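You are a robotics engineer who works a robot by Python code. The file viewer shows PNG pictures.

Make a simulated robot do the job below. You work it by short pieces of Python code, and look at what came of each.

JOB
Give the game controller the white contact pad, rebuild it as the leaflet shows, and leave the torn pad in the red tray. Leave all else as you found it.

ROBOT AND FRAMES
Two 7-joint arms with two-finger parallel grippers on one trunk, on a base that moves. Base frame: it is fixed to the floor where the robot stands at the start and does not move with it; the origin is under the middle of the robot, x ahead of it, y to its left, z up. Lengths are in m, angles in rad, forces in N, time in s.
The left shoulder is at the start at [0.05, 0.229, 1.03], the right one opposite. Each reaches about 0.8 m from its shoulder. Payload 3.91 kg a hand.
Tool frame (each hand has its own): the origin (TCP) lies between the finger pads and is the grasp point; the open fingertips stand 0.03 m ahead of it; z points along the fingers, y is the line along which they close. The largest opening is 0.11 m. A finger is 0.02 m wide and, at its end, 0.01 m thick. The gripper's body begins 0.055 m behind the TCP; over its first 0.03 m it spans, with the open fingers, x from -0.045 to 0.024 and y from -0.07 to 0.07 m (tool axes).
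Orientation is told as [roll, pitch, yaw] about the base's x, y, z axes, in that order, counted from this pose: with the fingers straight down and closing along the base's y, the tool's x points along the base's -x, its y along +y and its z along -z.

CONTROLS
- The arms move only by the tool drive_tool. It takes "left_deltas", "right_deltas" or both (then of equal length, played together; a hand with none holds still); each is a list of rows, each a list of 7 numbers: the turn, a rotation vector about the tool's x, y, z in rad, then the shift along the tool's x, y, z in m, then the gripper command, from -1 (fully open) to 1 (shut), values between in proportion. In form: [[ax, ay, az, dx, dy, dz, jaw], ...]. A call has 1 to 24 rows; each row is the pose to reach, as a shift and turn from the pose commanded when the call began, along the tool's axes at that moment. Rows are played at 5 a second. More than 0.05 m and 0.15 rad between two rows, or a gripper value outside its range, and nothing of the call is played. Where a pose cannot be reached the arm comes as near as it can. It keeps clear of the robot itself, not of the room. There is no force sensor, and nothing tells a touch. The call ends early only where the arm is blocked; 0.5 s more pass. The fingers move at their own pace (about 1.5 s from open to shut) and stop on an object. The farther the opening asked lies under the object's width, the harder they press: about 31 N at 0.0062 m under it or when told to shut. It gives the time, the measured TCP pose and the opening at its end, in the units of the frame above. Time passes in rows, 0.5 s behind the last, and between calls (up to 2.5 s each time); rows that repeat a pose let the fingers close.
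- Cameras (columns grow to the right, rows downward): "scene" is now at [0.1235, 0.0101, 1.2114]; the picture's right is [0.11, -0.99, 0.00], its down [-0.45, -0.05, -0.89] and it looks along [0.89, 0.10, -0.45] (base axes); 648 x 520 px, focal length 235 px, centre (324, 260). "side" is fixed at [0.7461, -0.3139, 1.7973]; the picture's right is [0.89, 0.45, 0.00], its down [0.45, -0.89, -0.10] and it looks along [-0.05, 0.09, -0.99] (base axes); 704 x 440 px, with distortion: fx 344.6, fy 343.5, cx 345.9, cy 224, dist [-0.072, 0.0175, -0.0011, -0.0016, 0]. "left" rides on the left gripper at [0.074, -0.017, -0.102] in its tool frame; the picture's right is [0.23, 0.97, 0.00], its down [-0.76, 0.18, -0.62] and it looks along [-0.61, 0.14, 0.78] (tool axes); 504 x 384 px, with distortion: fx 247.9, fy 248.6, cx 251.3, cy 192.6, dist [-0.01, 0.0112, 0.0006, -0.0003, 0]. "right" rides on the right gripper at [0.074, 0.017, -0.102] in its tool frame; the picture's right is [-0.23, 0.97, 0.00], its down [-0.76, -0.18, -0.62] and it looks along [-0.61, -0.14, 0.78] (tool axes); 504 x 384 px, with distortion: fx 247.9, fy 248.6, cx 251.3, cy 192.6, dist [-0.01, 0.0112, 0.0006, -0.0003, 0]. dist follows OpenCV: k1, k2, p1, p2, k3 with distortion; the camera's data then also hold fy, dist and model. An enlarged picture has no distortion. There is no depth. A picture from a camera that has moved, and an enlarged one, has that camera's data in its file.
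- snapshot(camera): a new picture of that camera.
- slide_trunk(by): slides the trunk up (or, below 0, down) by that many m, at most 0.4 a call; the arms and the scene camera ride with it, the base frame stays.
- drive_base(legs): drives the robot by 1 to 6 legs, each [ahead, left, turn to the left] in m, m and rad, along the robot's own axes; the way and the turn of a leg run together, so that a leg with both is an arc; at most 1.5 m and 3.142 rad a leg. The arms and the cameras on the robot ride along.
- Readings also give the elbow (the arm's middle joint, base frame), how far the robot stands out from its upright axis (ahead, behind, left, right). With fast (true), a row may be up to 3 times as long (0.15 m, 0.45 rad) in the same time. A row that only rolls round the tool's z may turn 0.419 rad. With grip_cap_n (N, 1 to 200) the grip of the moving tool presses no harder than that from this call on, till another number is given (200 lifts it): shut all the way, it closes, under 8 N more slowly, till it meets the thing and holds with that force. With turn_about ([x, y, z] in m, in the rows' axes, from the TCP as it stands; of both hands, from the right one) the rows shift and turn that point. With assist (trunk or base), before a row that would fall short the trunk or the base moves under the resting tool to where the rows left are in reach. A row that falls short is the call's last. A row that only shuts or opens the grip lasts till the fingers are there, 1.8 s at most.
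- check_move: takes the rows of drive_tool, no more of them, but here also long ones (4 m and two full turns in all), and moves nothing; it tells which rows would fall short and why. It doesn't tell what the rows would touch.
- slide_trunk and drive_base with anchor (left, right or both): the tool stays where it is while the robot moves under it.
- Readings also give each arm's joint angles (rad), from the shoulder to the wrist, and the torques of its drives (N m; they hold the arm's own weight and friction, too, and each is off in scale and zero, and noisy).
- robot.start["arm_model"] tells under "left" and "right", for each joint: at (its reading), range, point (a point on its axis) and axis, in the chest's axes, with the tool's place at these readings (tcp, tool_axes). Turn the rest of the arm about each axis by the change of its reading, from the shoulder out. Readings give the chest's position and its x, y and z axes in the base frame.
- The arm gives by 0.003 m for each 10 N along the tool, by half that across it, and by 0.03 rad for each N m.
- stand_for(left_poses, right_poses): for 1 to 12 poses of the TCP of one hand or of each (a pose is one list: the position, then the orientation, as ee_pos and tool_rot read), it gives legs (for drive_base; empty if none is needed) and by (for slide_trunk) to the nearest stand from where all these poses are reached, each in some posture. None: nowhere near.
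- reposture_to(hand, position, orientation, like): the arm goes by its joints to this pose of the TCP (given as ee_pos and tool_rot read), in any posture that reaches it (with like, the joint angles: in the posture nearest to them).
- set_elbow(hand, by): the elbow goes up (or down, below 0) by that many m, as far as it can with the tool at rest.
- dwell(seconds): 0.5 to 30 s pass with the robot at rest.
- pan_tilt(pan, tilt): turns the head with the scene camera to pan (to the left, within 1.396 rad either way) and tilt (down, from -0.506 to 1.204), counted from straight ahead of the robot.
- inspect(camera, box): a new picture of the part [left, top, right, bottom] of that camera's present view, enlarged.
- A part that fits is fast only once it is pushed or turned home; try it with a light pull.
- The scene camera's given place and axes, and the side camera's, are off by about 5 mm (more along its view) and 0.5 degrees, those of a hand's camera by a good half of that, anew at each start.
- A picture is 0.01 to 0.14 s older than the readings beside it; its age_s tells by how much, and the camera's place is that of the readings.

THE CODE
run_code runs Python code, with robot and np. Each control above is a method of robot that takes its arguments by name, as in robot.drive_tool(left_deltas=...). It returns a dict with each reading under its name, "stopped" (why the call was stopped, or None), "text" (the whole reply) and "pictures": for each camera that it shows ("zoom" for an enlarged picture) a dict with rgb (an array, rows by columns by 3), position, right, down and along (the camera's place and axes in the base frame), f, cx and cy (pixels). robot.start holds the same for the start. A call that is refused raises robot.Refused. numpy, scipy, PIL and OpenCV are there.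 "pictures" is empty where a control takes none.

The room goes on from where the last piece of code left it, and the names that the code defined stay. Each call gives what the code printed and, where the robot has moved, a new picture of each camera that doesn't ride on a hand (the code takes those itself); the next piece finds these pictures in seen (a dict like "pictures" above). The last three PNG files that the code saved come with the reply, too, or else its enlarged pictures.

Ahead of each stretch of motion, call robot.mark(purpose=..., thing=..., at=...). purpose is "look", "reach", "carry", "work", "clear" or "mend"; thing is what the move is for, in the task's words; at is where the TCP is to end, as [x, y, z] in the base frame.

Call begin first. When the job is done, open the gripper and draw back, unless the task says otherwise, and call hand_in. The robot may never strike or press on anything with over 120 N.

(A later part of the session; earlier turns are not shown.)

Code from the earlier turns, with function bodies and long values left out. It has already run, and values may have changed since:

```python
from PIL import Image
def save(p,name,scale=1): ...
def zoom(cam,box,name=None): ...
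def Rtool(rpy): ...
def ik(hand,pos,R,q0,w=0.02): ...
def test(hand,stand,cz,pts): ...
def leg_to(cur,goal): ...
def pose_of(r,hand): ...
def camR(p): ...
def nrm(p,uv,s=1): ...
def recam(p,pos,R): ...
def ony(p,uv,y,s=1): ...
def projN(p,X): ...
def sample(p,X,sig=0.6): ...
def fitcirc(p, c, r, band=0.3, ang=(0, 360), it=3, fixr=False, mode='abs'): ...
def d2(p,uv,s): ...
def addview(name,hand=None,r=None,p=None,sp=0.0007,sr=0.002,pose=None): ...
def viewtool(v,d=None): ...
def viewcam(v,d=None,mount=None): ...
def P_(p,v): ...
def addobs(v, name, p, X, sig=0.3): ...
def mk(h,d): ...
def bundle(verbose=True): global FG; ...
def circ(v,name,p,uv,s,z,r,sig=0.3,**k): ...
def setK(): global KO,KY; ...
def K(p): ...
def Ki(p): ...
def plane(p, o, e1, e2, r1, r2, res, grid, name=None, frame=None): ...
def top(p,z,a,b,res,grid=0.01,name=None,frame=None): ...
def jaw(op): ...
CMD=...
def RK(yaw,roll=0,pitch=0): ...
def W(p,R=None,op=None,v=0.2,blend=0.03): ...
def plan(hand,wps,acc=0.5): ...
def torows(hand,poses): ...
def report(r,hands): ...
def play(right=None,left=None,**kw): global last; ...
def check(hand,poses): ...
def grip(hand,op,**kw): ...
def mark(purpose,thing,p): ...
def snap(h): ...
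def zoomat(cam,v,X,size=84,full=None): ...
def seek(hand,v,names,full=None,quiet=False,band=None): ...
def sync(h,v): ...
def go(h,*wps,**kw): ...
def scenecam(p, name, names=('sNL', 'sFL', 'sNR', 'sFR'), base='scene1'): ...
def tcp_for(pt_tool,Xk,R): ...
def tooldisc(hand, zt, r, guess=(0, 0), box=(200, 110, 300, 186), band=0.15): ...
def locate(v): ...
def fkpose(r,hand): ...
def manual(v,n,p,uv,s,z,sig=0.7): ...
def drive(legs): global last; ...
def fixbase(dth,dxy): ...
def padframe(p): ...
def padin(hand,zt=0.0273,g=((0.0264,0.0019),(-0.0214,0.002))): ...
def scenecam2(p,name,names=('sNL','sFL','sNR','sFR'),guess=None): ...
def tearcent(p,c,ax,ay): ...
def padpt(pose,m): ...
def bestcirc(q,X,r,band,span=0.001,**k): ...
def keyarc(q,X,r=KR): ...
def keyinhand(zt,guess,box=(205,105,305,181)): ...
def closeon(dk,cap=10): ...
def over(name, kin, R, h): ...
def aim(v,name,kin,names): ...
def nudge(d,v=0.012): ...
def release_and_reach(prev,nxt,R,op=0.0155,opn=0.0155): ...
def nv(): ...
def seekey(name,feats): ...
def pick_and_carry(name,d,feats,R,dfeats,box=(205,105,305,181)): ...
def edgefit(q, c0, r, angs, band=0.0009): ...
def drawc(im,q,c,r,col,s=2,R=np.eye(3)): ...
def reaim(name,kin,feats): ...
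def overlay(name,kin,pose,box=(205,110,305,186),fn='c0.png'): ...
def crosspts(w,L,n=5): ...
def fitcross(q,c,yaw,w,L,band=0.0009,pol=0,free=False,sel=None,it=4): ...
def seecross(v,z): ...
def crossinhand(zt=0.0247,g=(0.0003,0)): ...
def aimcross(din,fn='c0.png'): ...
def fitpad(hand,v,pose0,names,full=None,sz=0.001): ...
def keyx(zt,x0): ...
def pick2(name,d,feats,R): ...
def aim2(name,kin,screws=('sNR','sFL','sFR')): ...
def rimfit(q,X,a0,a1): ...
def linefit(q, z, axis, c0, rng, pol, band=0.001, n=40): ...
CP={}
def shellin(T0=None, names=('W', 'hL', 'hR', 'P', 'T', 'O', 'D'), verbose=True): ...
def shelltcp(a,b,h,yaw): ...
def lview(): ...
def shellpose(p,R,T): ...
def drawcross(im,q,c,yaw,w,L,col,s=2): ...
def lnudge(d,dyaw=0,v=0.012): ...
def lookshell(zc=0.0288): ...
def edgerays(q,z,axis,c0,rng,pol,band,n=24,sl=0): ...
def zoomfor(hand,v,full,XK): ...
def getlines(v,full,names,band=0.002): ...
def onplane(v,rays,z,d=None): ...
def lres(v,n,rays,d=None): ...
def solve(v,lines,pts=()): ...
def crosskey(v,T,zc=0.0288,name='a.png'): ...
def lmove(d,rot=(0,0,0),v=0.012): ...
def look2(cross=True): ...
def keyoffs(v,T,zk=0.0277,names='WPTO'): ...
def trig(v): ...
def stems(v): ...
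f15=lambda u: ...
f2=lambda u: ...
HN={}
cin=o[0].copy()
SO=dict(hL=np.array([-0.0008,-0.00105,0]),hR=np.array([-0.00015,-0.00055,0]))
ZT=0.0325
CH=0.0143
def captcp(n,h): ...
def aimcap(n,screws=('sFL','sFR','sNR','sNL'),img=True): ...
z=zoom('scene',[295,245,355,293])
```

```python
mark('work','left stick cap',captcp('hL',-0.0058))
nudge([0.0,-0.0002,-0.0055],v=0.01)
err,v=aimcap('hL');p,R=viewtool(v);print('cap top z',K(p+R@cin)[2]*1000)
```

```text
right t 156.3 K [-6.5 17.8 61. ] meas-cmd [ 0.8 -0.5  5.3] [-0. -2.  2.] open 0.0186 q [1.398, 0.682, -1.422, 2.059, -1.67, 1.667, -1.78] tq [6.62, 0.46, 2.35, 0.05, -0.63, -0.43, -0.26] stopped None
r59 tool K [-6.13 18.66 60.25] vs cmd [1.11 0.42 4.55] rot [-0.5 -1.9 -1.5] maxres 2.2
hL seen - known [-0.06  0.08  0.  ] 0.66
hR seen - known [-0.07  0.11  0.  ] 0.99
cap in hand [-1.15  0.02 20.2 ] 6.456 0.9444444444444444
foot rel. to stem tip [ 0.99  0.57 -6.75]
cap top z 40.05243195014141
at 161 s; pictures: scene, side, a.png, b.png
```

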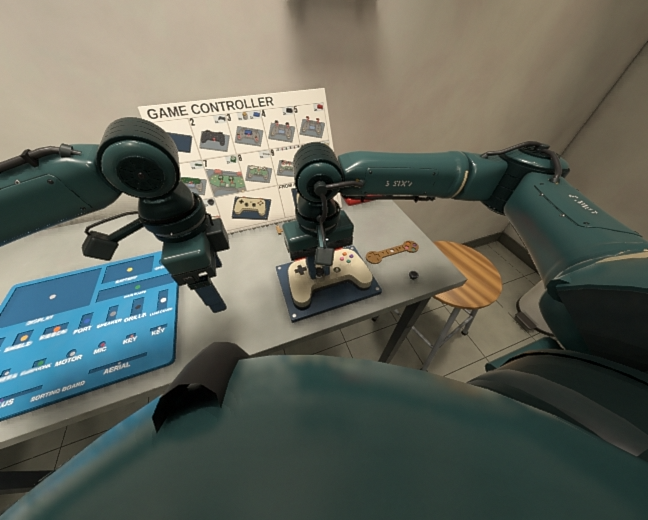

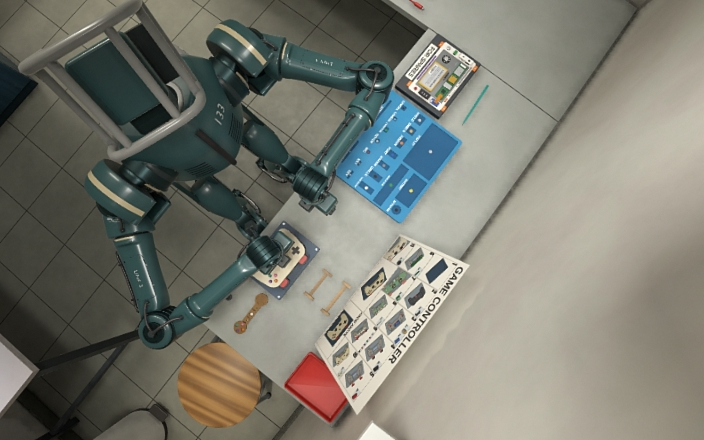

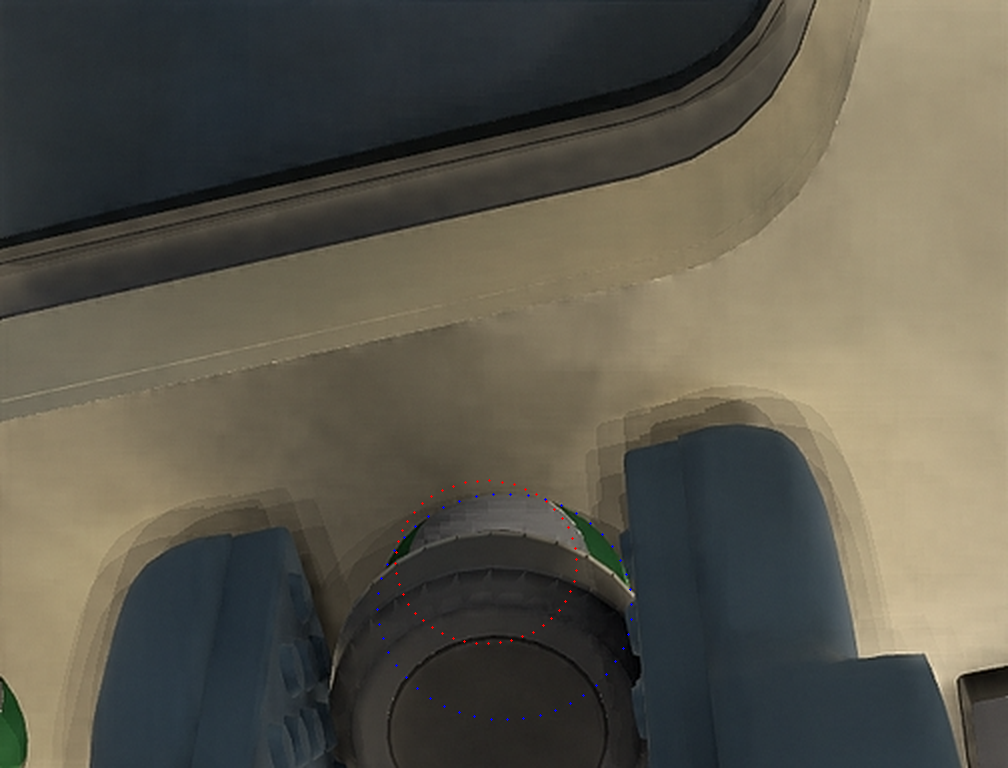

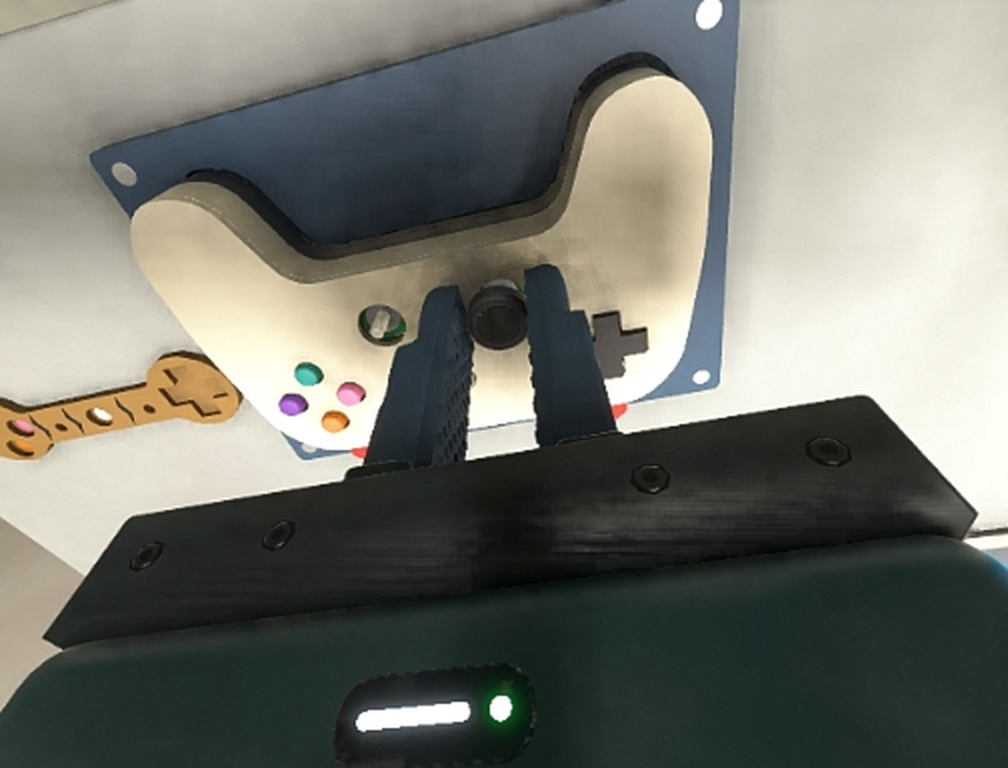

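```python
nudge([0.0,0.0,0.0085],v=0.015)
err,v=aimcap('hL');p,R=viewtool(v);print('cap top z',K(p+R@cin)[2]*1000)
z=zoom('scene',[295,245,355,293]);save(z,'c.png',1.5)
```

```text
right t 164.8 K [-7.2 18.1 62.9] meas-cmd [-0.  -0.1 -1.3] [-3.  3.  1.] open 0.0186 q [1.405, 0.682, -1.417, 2.061, -1.66, 1.676, -1.778] tq [11.17, 0.66, 6.08, 1.48, -0.02, 0.03, -0.22] stopped None
r60 tool K [-6.57 17.71 63.34] vs cmd [ 0.67 -0.53 -0.86] rot [-0.7  0.9 -1. ] maxres 0.8
hL seen - known [ 0.03 -0.03  0.  ] 1.0
hR seen - known [0.05 0.03 0.  ] 0.98
cap in hand [-1.15  0.02 20.2 ] 6.458 0.9333333333333333
foot rel. to stem tip [ 0.46 -0.41 -3.66]
cap top z 43.14173399438403
at 165 s; pictures: scene, side, a.png, b.png, c.png
```

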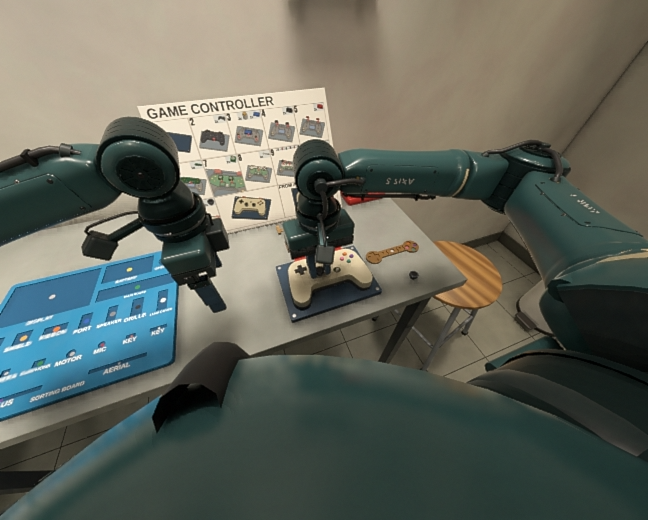

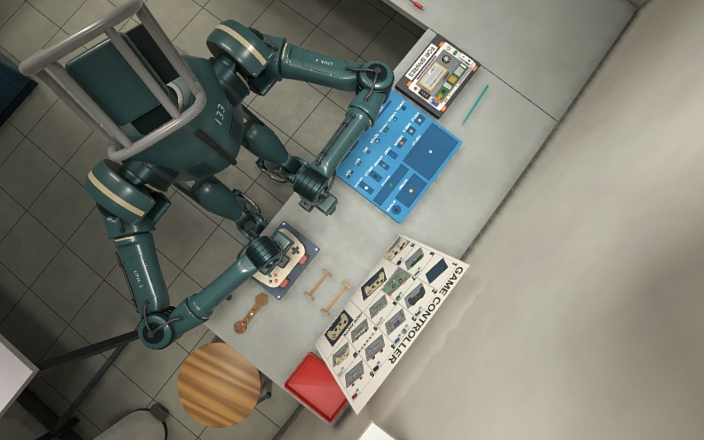

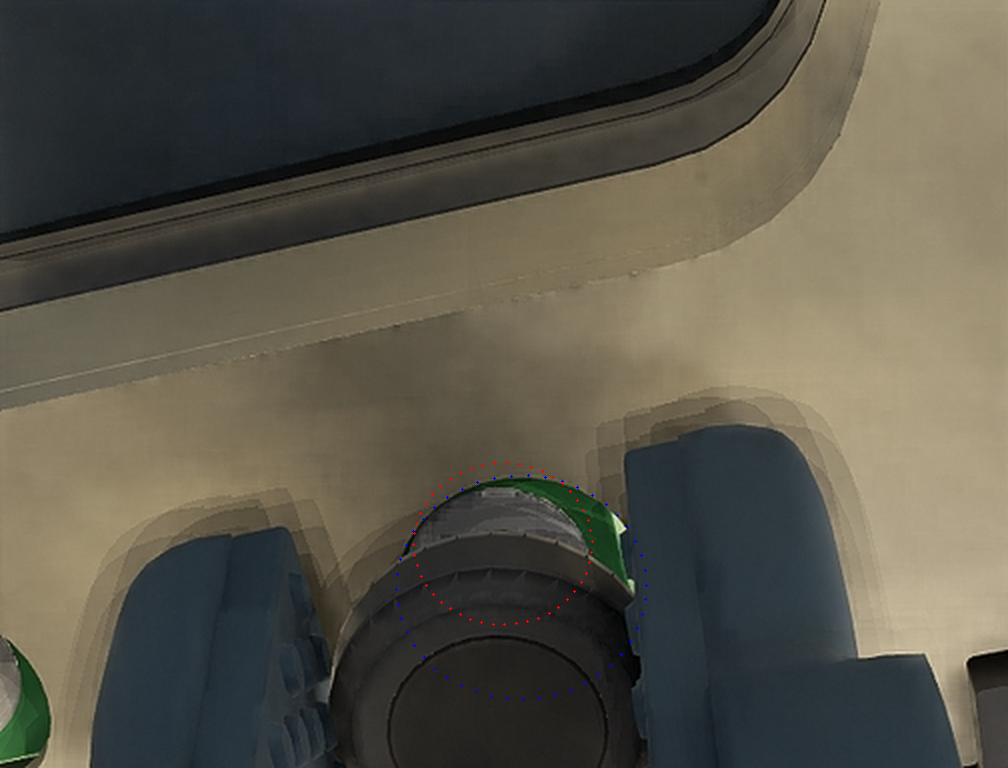

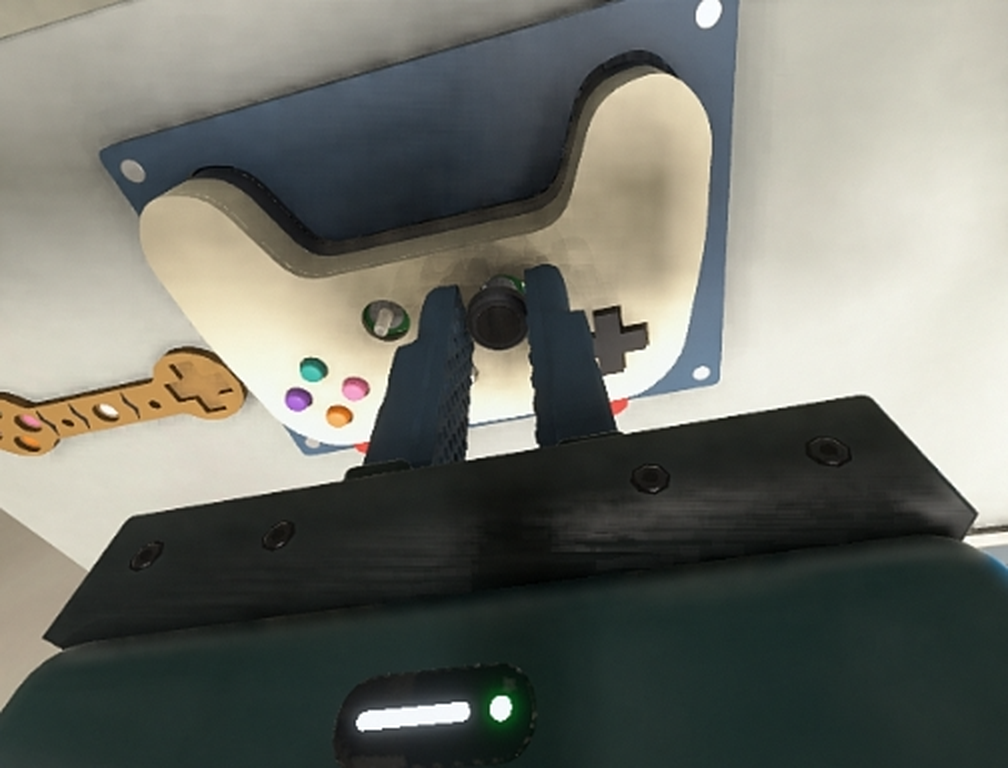

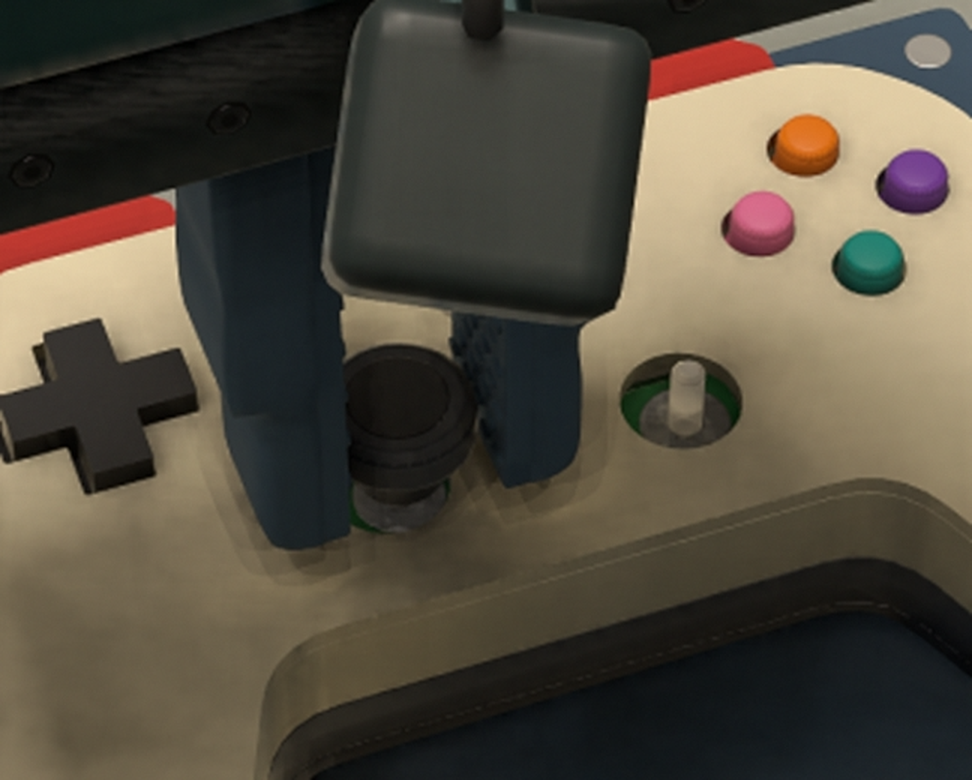

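```python
nudge([-0.0002,0.0003,-0.0038],v=0.012)
vq=nv();full=snap('right');seek('right',vq,('sFL','sNR','sNL'),full,band=0.4,quiet=True);p,R=locate(vq);print('cap top',K(p+R@cin)*1000)
p0=CMD['right']['p'].copy();g=Ki([K(CP['capR'])[0],K(CP['capR'])[1],0.0212])
mark('clear','left stick cap',p0+[0,0,0.025])
grip('right',0.028)
mark('reach','right stick cap',g)
go('right',W(p0+[0,0,0.035],v=0.1,blend=0.017),W(g+[0,0,0.065],v=0.2,blend=0.03),W(g,v=0.07))
vr=nv();fr=snap('right');seek('right',vr,['sNR'],fr,band=0.4);p,R=locate(vr)
o,z=tooldisc('right',K(p)[2]-0.0015,0.00648);print(np.round(o[0]*1000,2),o[1:]);save(z,'a.png',2)
z=zoom('scene',[295,245,355,293]);save(z,'c.png',1.5)
```

```text
right t 165.7 K [-8.7 17.2 61.1] meas-cmd [-1.3 -1.3  0.7] [-1.  0.  1.] open 0.0186 q [1.4, 0.684, -1.421, 2.063, -1.669, 1.67, -1.777] tq [9.48, -0.41, 4.9, 1.6, 0.03, -0.07, -0.15] stopped None
r61 tool K [-7.14 17.87 61.01] vs cmd [ 0.31 -0.67  0.61] rot [ 0.8 -0.7 -0.9] maxres 0.9
cap top [-5.9736 17.9184 40.8126]
right t 166.2 K [-6.2 17.9 60.9] meas-cmd [ 1.3 -0.6  0.5] [-1.  0.  2.] open 0.0278 q [1.398, 0.684, -1.422, 2.065, -1.67, 1.669, -1.777] tq [9.64, -0.02, 5.14, 1.05, -0.09, -0.18, -0.22] stopped None
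right t 169.2 K [ -55.8 -186.1   21.4] meas-cmd [ 0.3 -2.   0.2] [-1.  0.  1.] open 0.0278 q [1.223, 1.407, -1.401, 2.238, -1.723, 1.47, -2.309] tq [5.77, 3.49, 4.52, 1.87, -0.13, -0.18, -0.17] stopped None
r62 sNR [-0.43 -0.81  0.  ] 3.34 1.0
r62 tool K [ -55.62 -185.59   21.82] vs cmd [ 0.44 -1.46  0.62] rot [-0.6  0.1  0.6] maxres 0.0
[ 0.84  0.49 20.32] (np.float64(0.006459184840369971), 1.221647541379883e-05, 1.0)
at 169 s; pictures: scene, side, a.png, c.png
```

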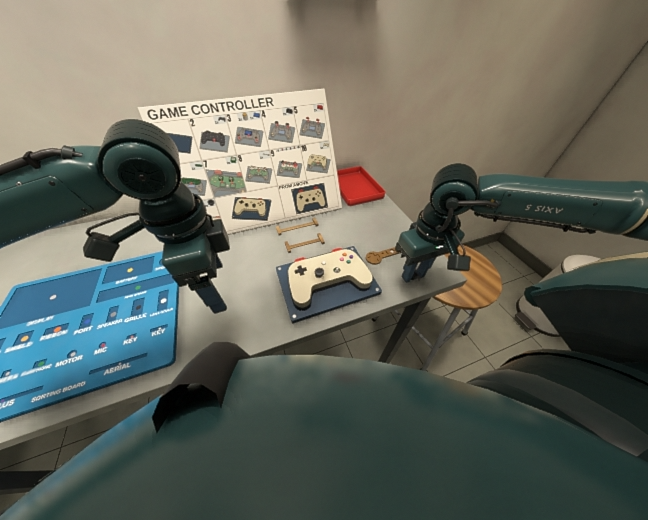

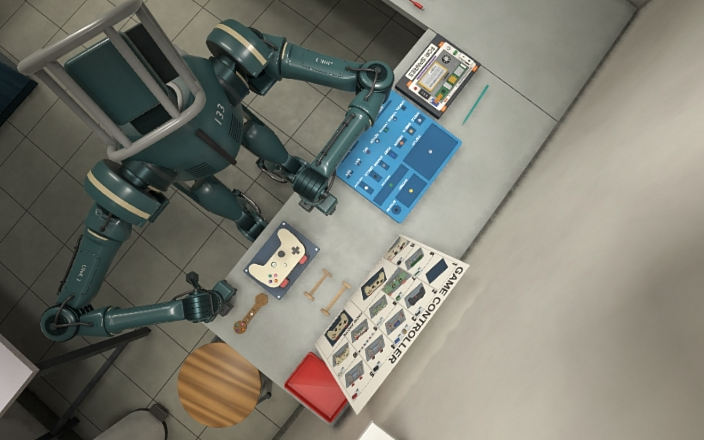

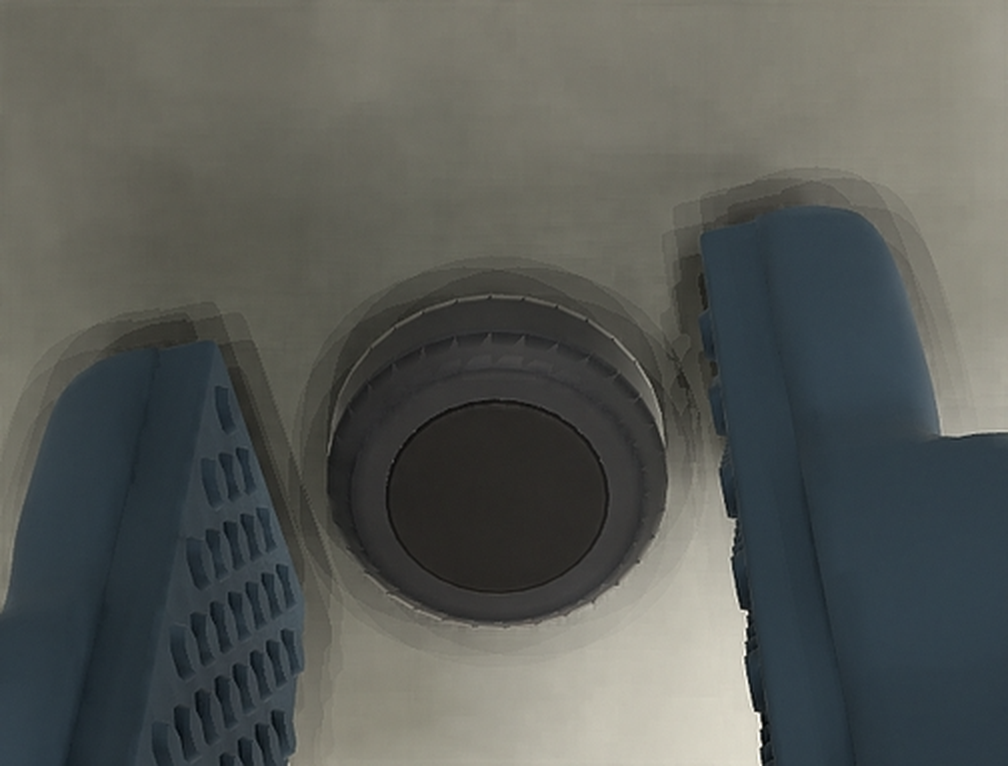

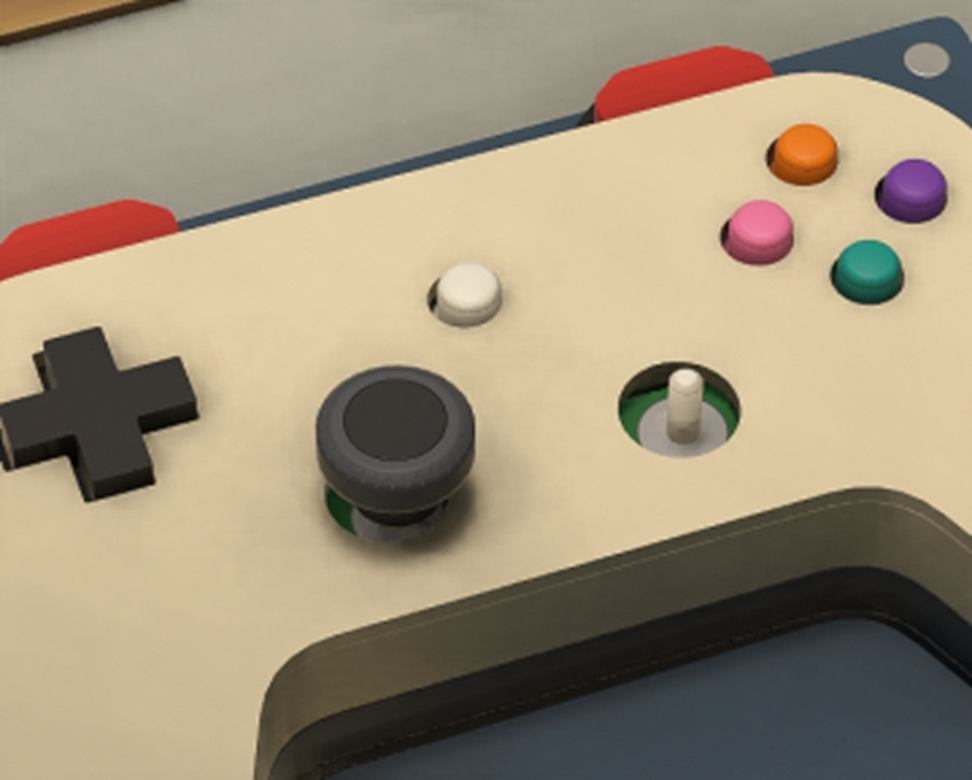

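```python
zsn=zoom('scene',[274,226,384,314]);qs=scenecam2(zsn,'sc_i');qs2=P_(zoom('scene',[305,255,355,295]),'sc_i')
oh=bestcirc(qs2,HN['hR'],0.00795,0.12,mode='up',fixr=True)
od=bestcirc(qs2,oh[0]+[0,0,-0.0051],0.0058,0.12,span=0.0006,fixr=True,mode='down',ang=(-95+np.degrees(KY),55+np.degrees(KY)));d=K(od[0])-K(oh[0]);print('hole',np.round(K(oh[0])*1000,2),'disc-hole',np.round(d*1000,2),od[3])
SO['hR']=np.array([d[0]-0.0001,d[1]+0.00005,0]);assert np.abs(SO['hR']).max()<0.0015
grip('right',0.010,grip_cap_n=22)
o,z=tooldisc('right',0.0203,0.00648);print(np.round(o[0]*1000,2),o[1:]);cin=o[0].copy()
p0=CMD['right']['p'].copy();t=captcp('hR',0.002)+Ki([0,0.0004,-0.0006])-KO
mark('carry','right stick cap',captcp('hR',-0.0058))
go('right',W(p0+[0,0,0.066],v=0.15,blend=0.03),W(t+[0,0,0.019],v=0.2,blend=0.012),W(t,v=0.04))
HK=dict(HN)
def aimcap2(n='hR',screws=('sFL','sFR','sNR','sNL')):
    v=nv();full=snap('right');seek('right',v,screws,full,band=0.4,quiet=True);p,R=locate(v)
    z=zoomat('right',v,HN[n],full=full);q=P_(z,v)
    o=bestcirc(q,HN[n],0.00795,0.1,span=0.0006,mode='up',fixr=True,ang=(125+np.degrees(KY),235+np.degrees(KY)));dh=K(o[0])-K(HN[n]);print('hole seen - known',np.round(dh*1000,2),round(o[3],2))
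    o,zc_=tooldisc('right',cin[2],0.00648,guess=cin[:2]);print('cap in hand',np.round(o[0]*1000,2),round(o[1]*1000,3),o[3])
    foot=K(p+R@(cin+[0,0,CH]));err=foot-(K(HN[n])*[1,1,0]+SO[n]+[0,0,ZT]);print('foot rel. to stem tip',np.round(err*1000,2),'cap top z',round((foot[2]+CH)*1000,2))
    z=zoom('right',[200,90,300,166]);q=P_(z,v);im=np.array(Image.fromarray(z['rgb']).resize((1008,768),Image.LANCZOS))
    drawc(im,q,HN[n],0.00795,(0,0,255));drawc(im,q,HN[n]+Ki(SO[n])-KO+[0,0,-0.0051],0.0058,(255,0,0));Image.fromarray(im).save('a.png')
    return err,v
err,v=aimcap2()
```

```text
hole [ -4.24 -21.22  26.1 ] disc-hole [-0.04 -0.74 -5.1 ] 0.7444444444444445
right t 170.5 K [ -54.5 -184.3   21.3] meas-cmd [ 1.6 -0.2  0.1] [-1.  0.  2.] open 0.0188 q [1.223, 1.405, -1.398, 2.238, -1.721, 1.473, -2.307] tq [5.44, 2.9, 4.68, 1.3, -0.1, -0.12, -0.19] stopped None
[ 0.36 -0.27 20.3 ] (np.float64(0.007631438742397378), 0.0002741175260280778, 0.36666666666666664)
right t 173.0 K [ -5.7 -21.   67. ] meas-cmd [-0.4 -0.2 -1.5] [-1.  0.  2.] open 0.0188 q [1.412, 0.808, -1.407, 2.094, -1.642, 1.669, -1.869] tq [9.1, 0.69, 5.28, 0.58, -0.13, -0.25, -0.24] stopped None
  rejected sFR
sNL out
r63 tool K [ -4.93 -20.64  67.9 ] vs cmd [ 0.37  0.15 -0.6 ] rot [ 0.1 -1.1 -0.1] maxres 0.2
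hole seen - known [ 0.1 -0.1  0. ] 0.98
cap in hand [ 1.6   0.16 20.3 ] 6.407 0.9888888888888889
foot rel. to stem tip [0.4  0.56 0.8 ] cap top z 47.6
at 173 s; pictures: scene, side, a.png
```

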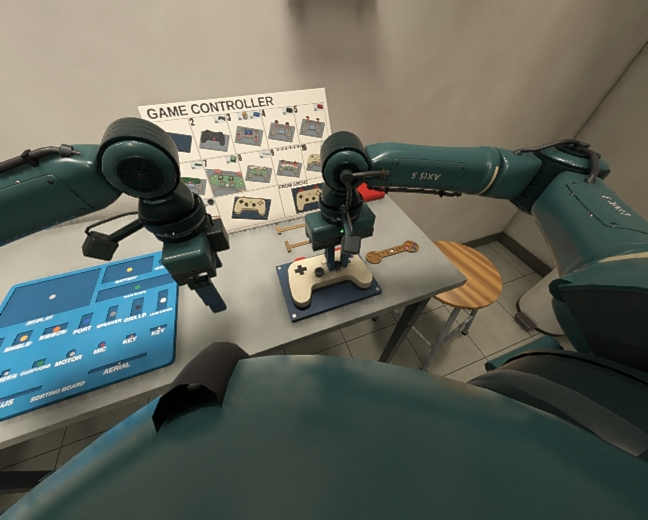

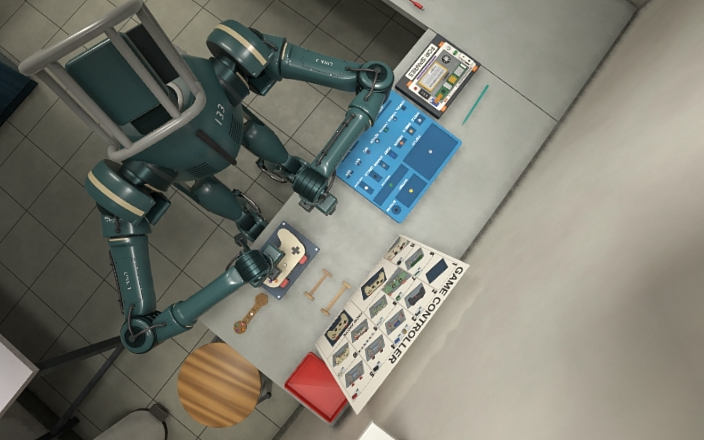

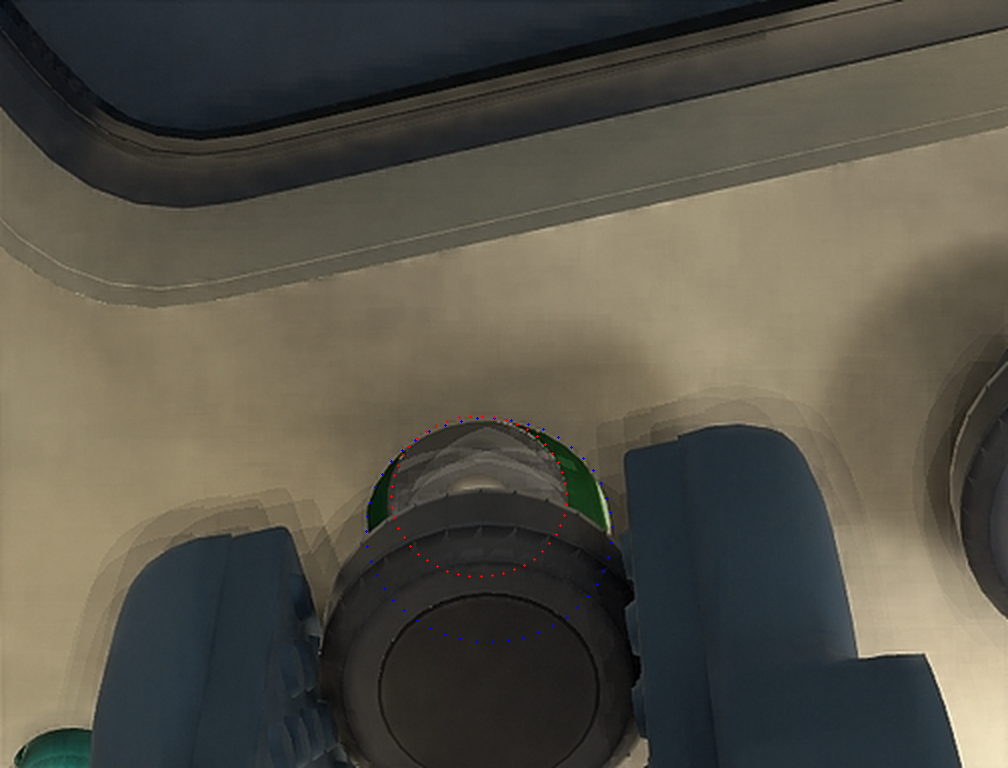

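```python
o,z=tooldisc('right',0.0203,0.00646,guess=(0.0016,0.00016),band=0.1);print(np.round(o[0]*1000,2),o[1:]);cin=o[0].copy()
err,v=aimcap2()
z=zoom('scene',[305,245,365,293]);save(z,'c.png',1.5)
```

```text
[ 1.6   0.16 20.3 ] (np.float64(0.006407147374103516), 1.3205852304092394e-05, 0.9777777777777777)
sNL out
r64 tool K [ -4.92 -21.84  67.3 ] vs cmd [ 0.37 -1.04 -1.2 ] rot [10.7 -1.4  2.1] maxres 23.5
hole seen - known [-0.23 -0.82  0.  ] 0.99
cap in hand [ 1.6   0.16 20.3 ] 6.407 0.9888888888888889
foot rel. to stem tip [-0.89  0.16  0.2 ] cap top z 47.0
at 173 s; pictures: a.png, c.png
```

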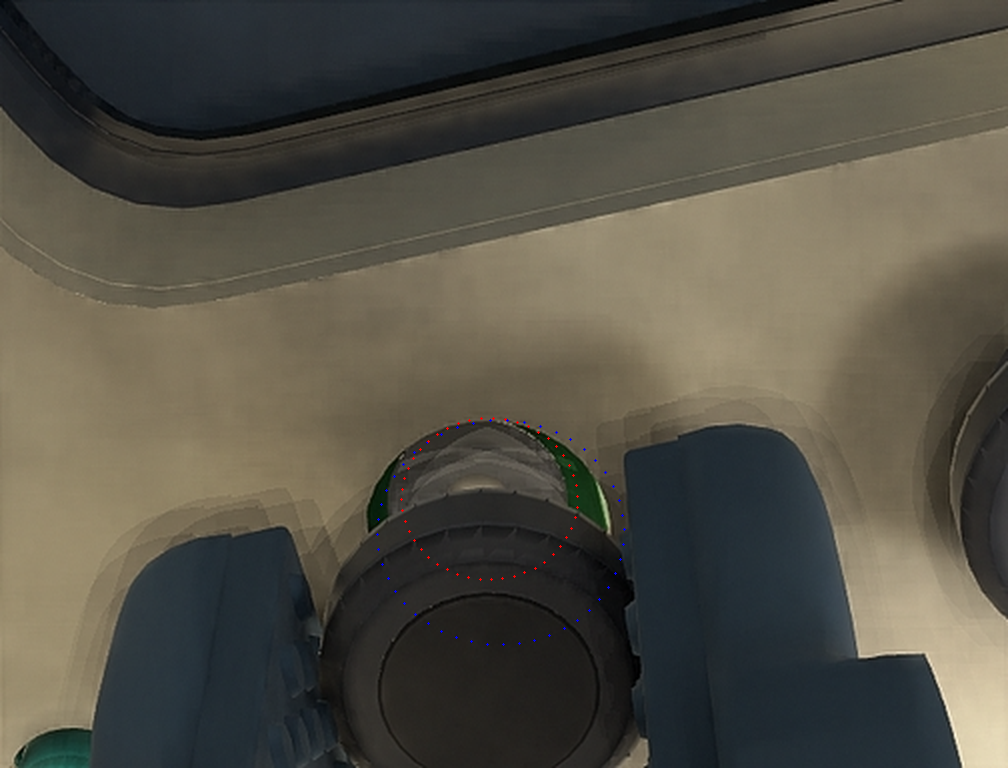

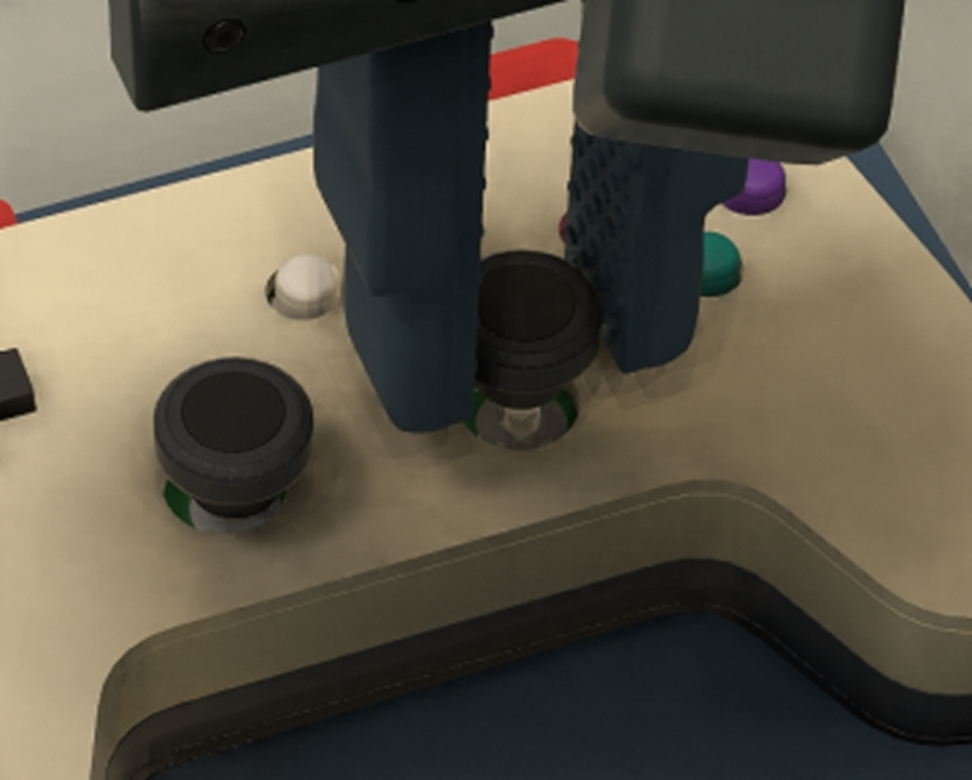

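```python
nudge([0.0007,-0.0010,0.0001],v=0.008)
err,v=aimcap2(screws=('sFL','sNR'))
```

```text
right t 173.4 K [ -3.3 -21.9  68.6] meas-cmd [ 1.3 -0.1  0. ] [-1.  0.  1.] open 0.0188 q [1.412, 0.812, -1.405, 2.093, -1.641, 1.669, -1.873] tq [9.96, 0.69, 5.07, 0.59, -0.02, -0.14, -0.26] stopped None
r65 tool K [ -4.15 -21.95  68.65] vs cmd [ 0.45 -0.15  0.05] rot [-0.5  0.2 -1.2] maxres 0.1
hole seen - known [ 0.18 -0.03  0.  ] 0.96
cap in hand [ 1.6   0.17 20.3 ] 6.405 0.9888888888888889
foot rel. to stem tip [-0.09 -0.34  1.55] cap top z 48.35
at 173 s; pictures: scene, side, a.png
```

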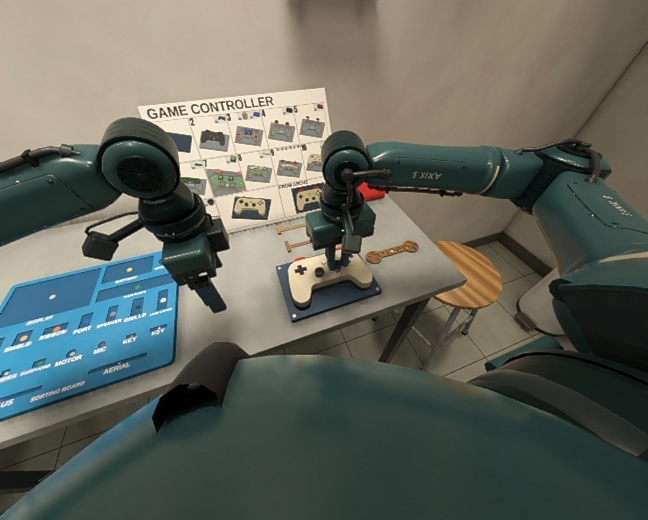

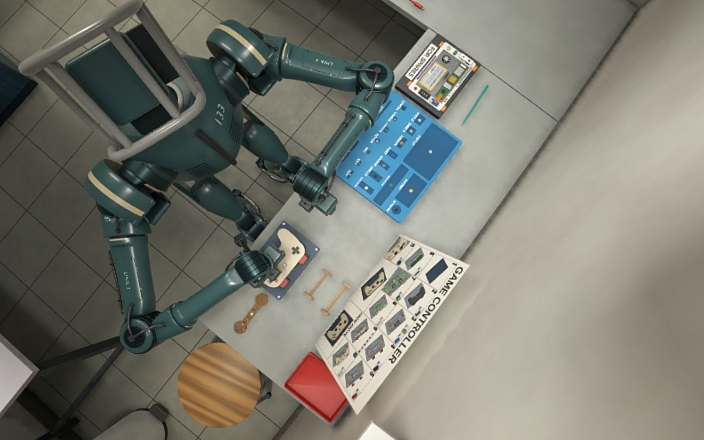

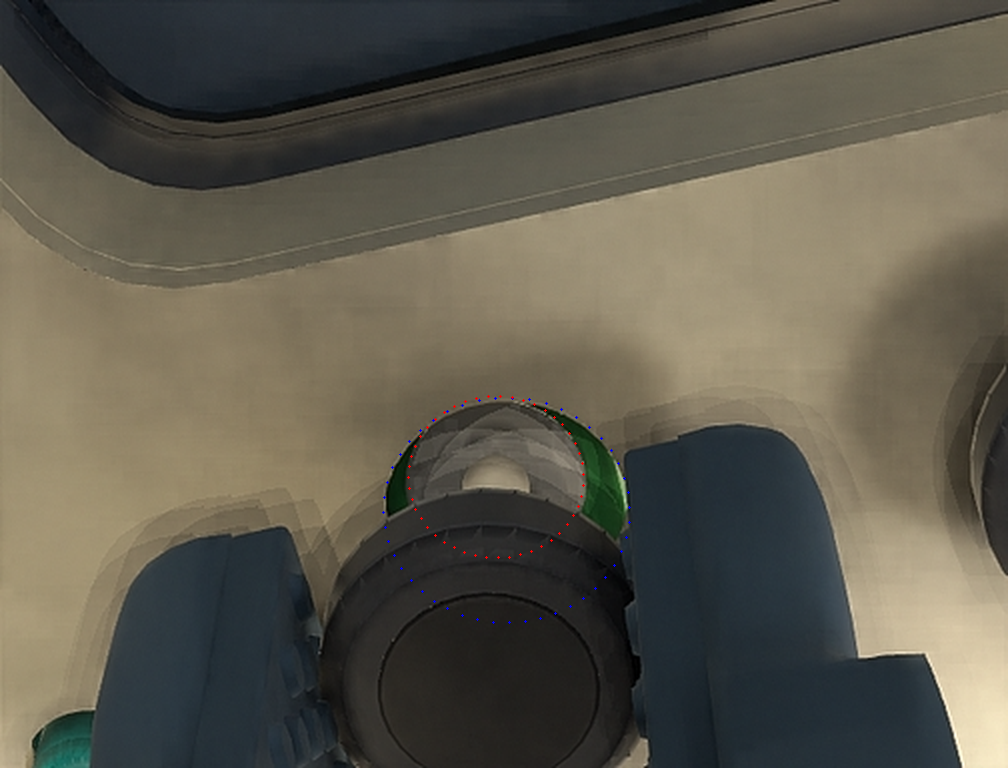

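```python
nudge([0.0,0.0,-0.0074],v=0.008)
err,v=aimcap2(screws=('sFL','sNR'))
if err[2]<-0.004:
    mark('work','right stick cap',captcp('hR',-0.0058))
    nudge([0.0,0.0,-0.0055],v=0.01)
    err,v=aimcap2(screws=('sFL','sNR'))
z=zoom('scene',[305,245,365,293]);save(z,'c.png',1.5)
```

```text
right t 174.7 K [ -3.7 -22.1  62.1] meas-cmd [ 0.9 -0.3  0.9] [-2. -5.  1.] open 0.0188 q [1.4, 0.812, -1.414, 2.093, -1.66, 1.656, -1.876] tq [8.25, 0.29, 4.47, 0.49, -0.18, -0.21, -0.22] stopped None
r66 tool K [ -3.94 -21.97  61.97] vs cmd [ 0.65 -0.17  0.77] rot [-1.6 -4.9 -0.2] maxres 0.1
hole seen - known [ 0.05 -0.11  0.  ] 0.87
cap in hand [ 1.6   0.16 20.3 ] 6.406 0.9888888888888889
foot rel. to stem tip [ 0.29 -0.36 -5.13] cap top z 41.67
right t 175.5 K [ -3.  -22.2  60.9] meas-cmd [ 1.6 -0.4  5.2] [-2. -7.  1.] open 0.0188 q [1.396, 0.812, -1.414, 2.091, -1.663, 1.655, -1.876] tq [5.65, -0.67, 1.96, 0.55, -0.54, -0.53, -0.2] stopped None
r67 tool K [ -3.79 -21.69  61.26] vs cmd [0.81 0.11 5.56] rot [-1.5 -6.8 -0.2] maxres 0.1
hole seen - known [-0.01 -0.2   0.  ] 0.89
cap in hand [ 1.6   0.15 20.3 ] 6.411 0.9888888888888889
foot rel. to stem tip [ 0.51 -0.07 -5.85] cap top z 40.95
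at 176 s; pictures: scene, side, a.png, c.png
```

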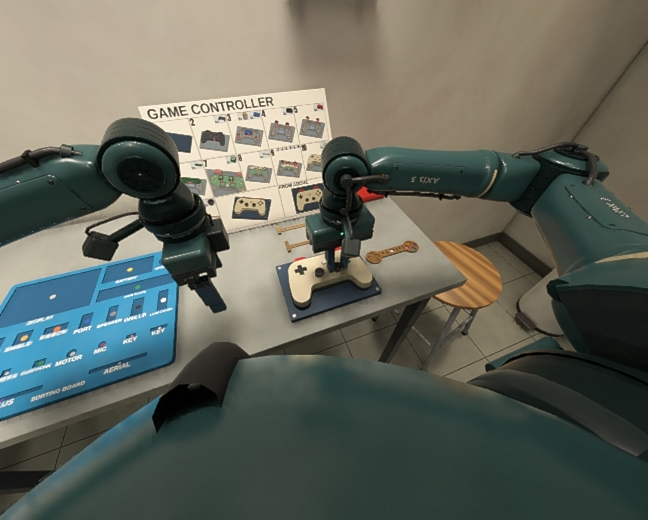

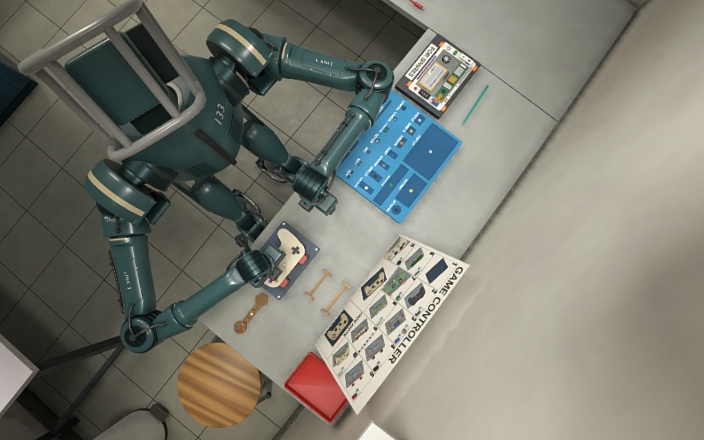

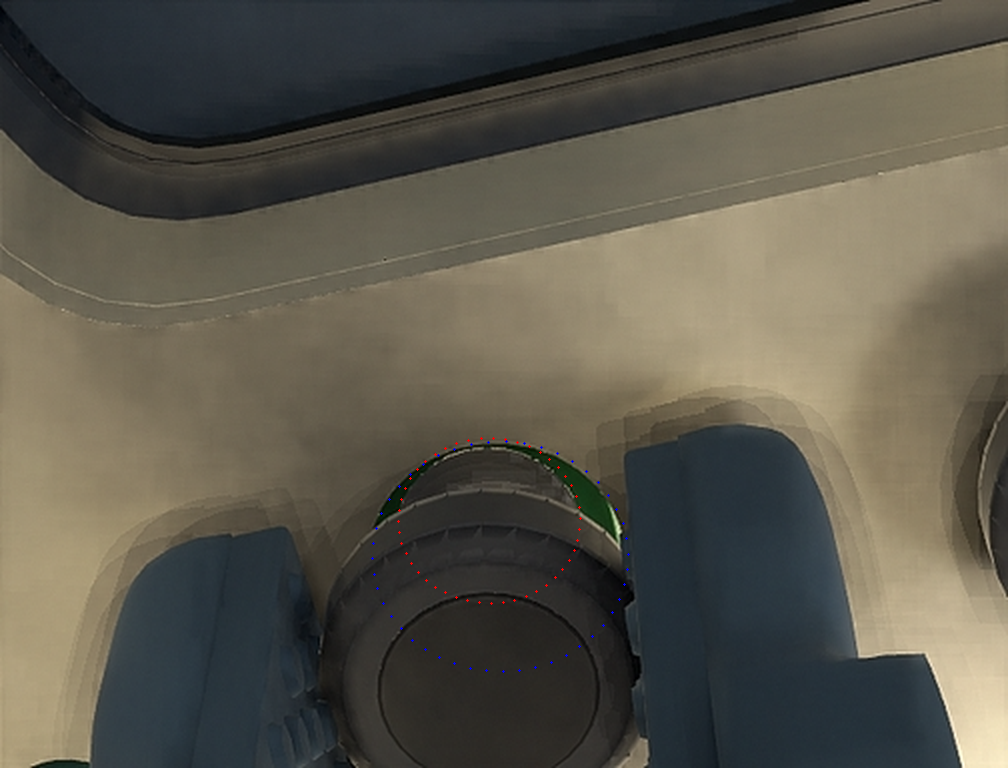

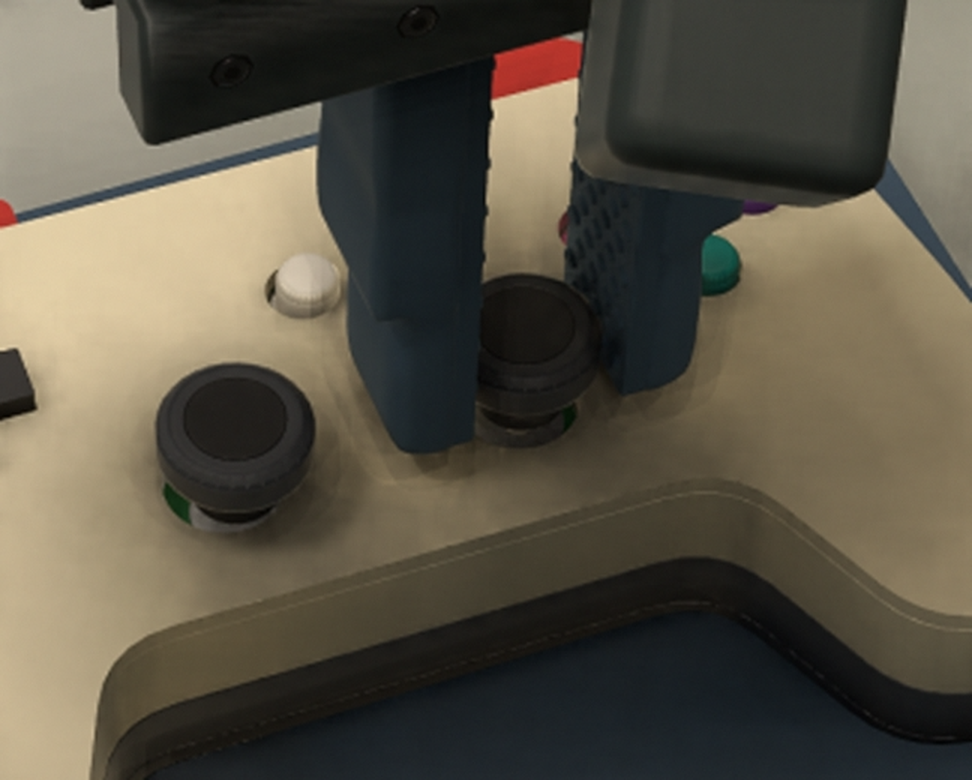

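```python
nudge([0.0,0.0,0.0088],v=0.015)
err,v=aimcap2(screws=('sFL','sNR'))
z=zoom('scene',[305,245,365,293]);save(z,'c.png',1.5)
```

```text
right t 177.1 K [ -4.4 -21.8  65. ] meas-cmd [0.2 0.  0.5] [ 1. -0. -0.] open 0.0188 q [1.403, 0.812, -1.408, 2.091, -1.649, 1.663, -1.876] tq [10.03, 1.04, 5.76, 1.42, -0.1, -0.04, -0.22] stopped None
r68 tool K [ -3.97 -22.17  64.45] vs cmd [ 0.62 -0.37 -0.05] rot [ 0.3 -0.  -0.1] maxres 0.1
hole seen - known [ 0.11 -0.11  0.  ] 1.0
cap in hand [ 1.6   0.16 20.3 ] 6.408 0.9888888888888889
foot rel. to stem tip [ 0.08 -0.53 -2.65] cap top z 44.15
at 177 s; pictures: scene, side, a.png, c.png
```

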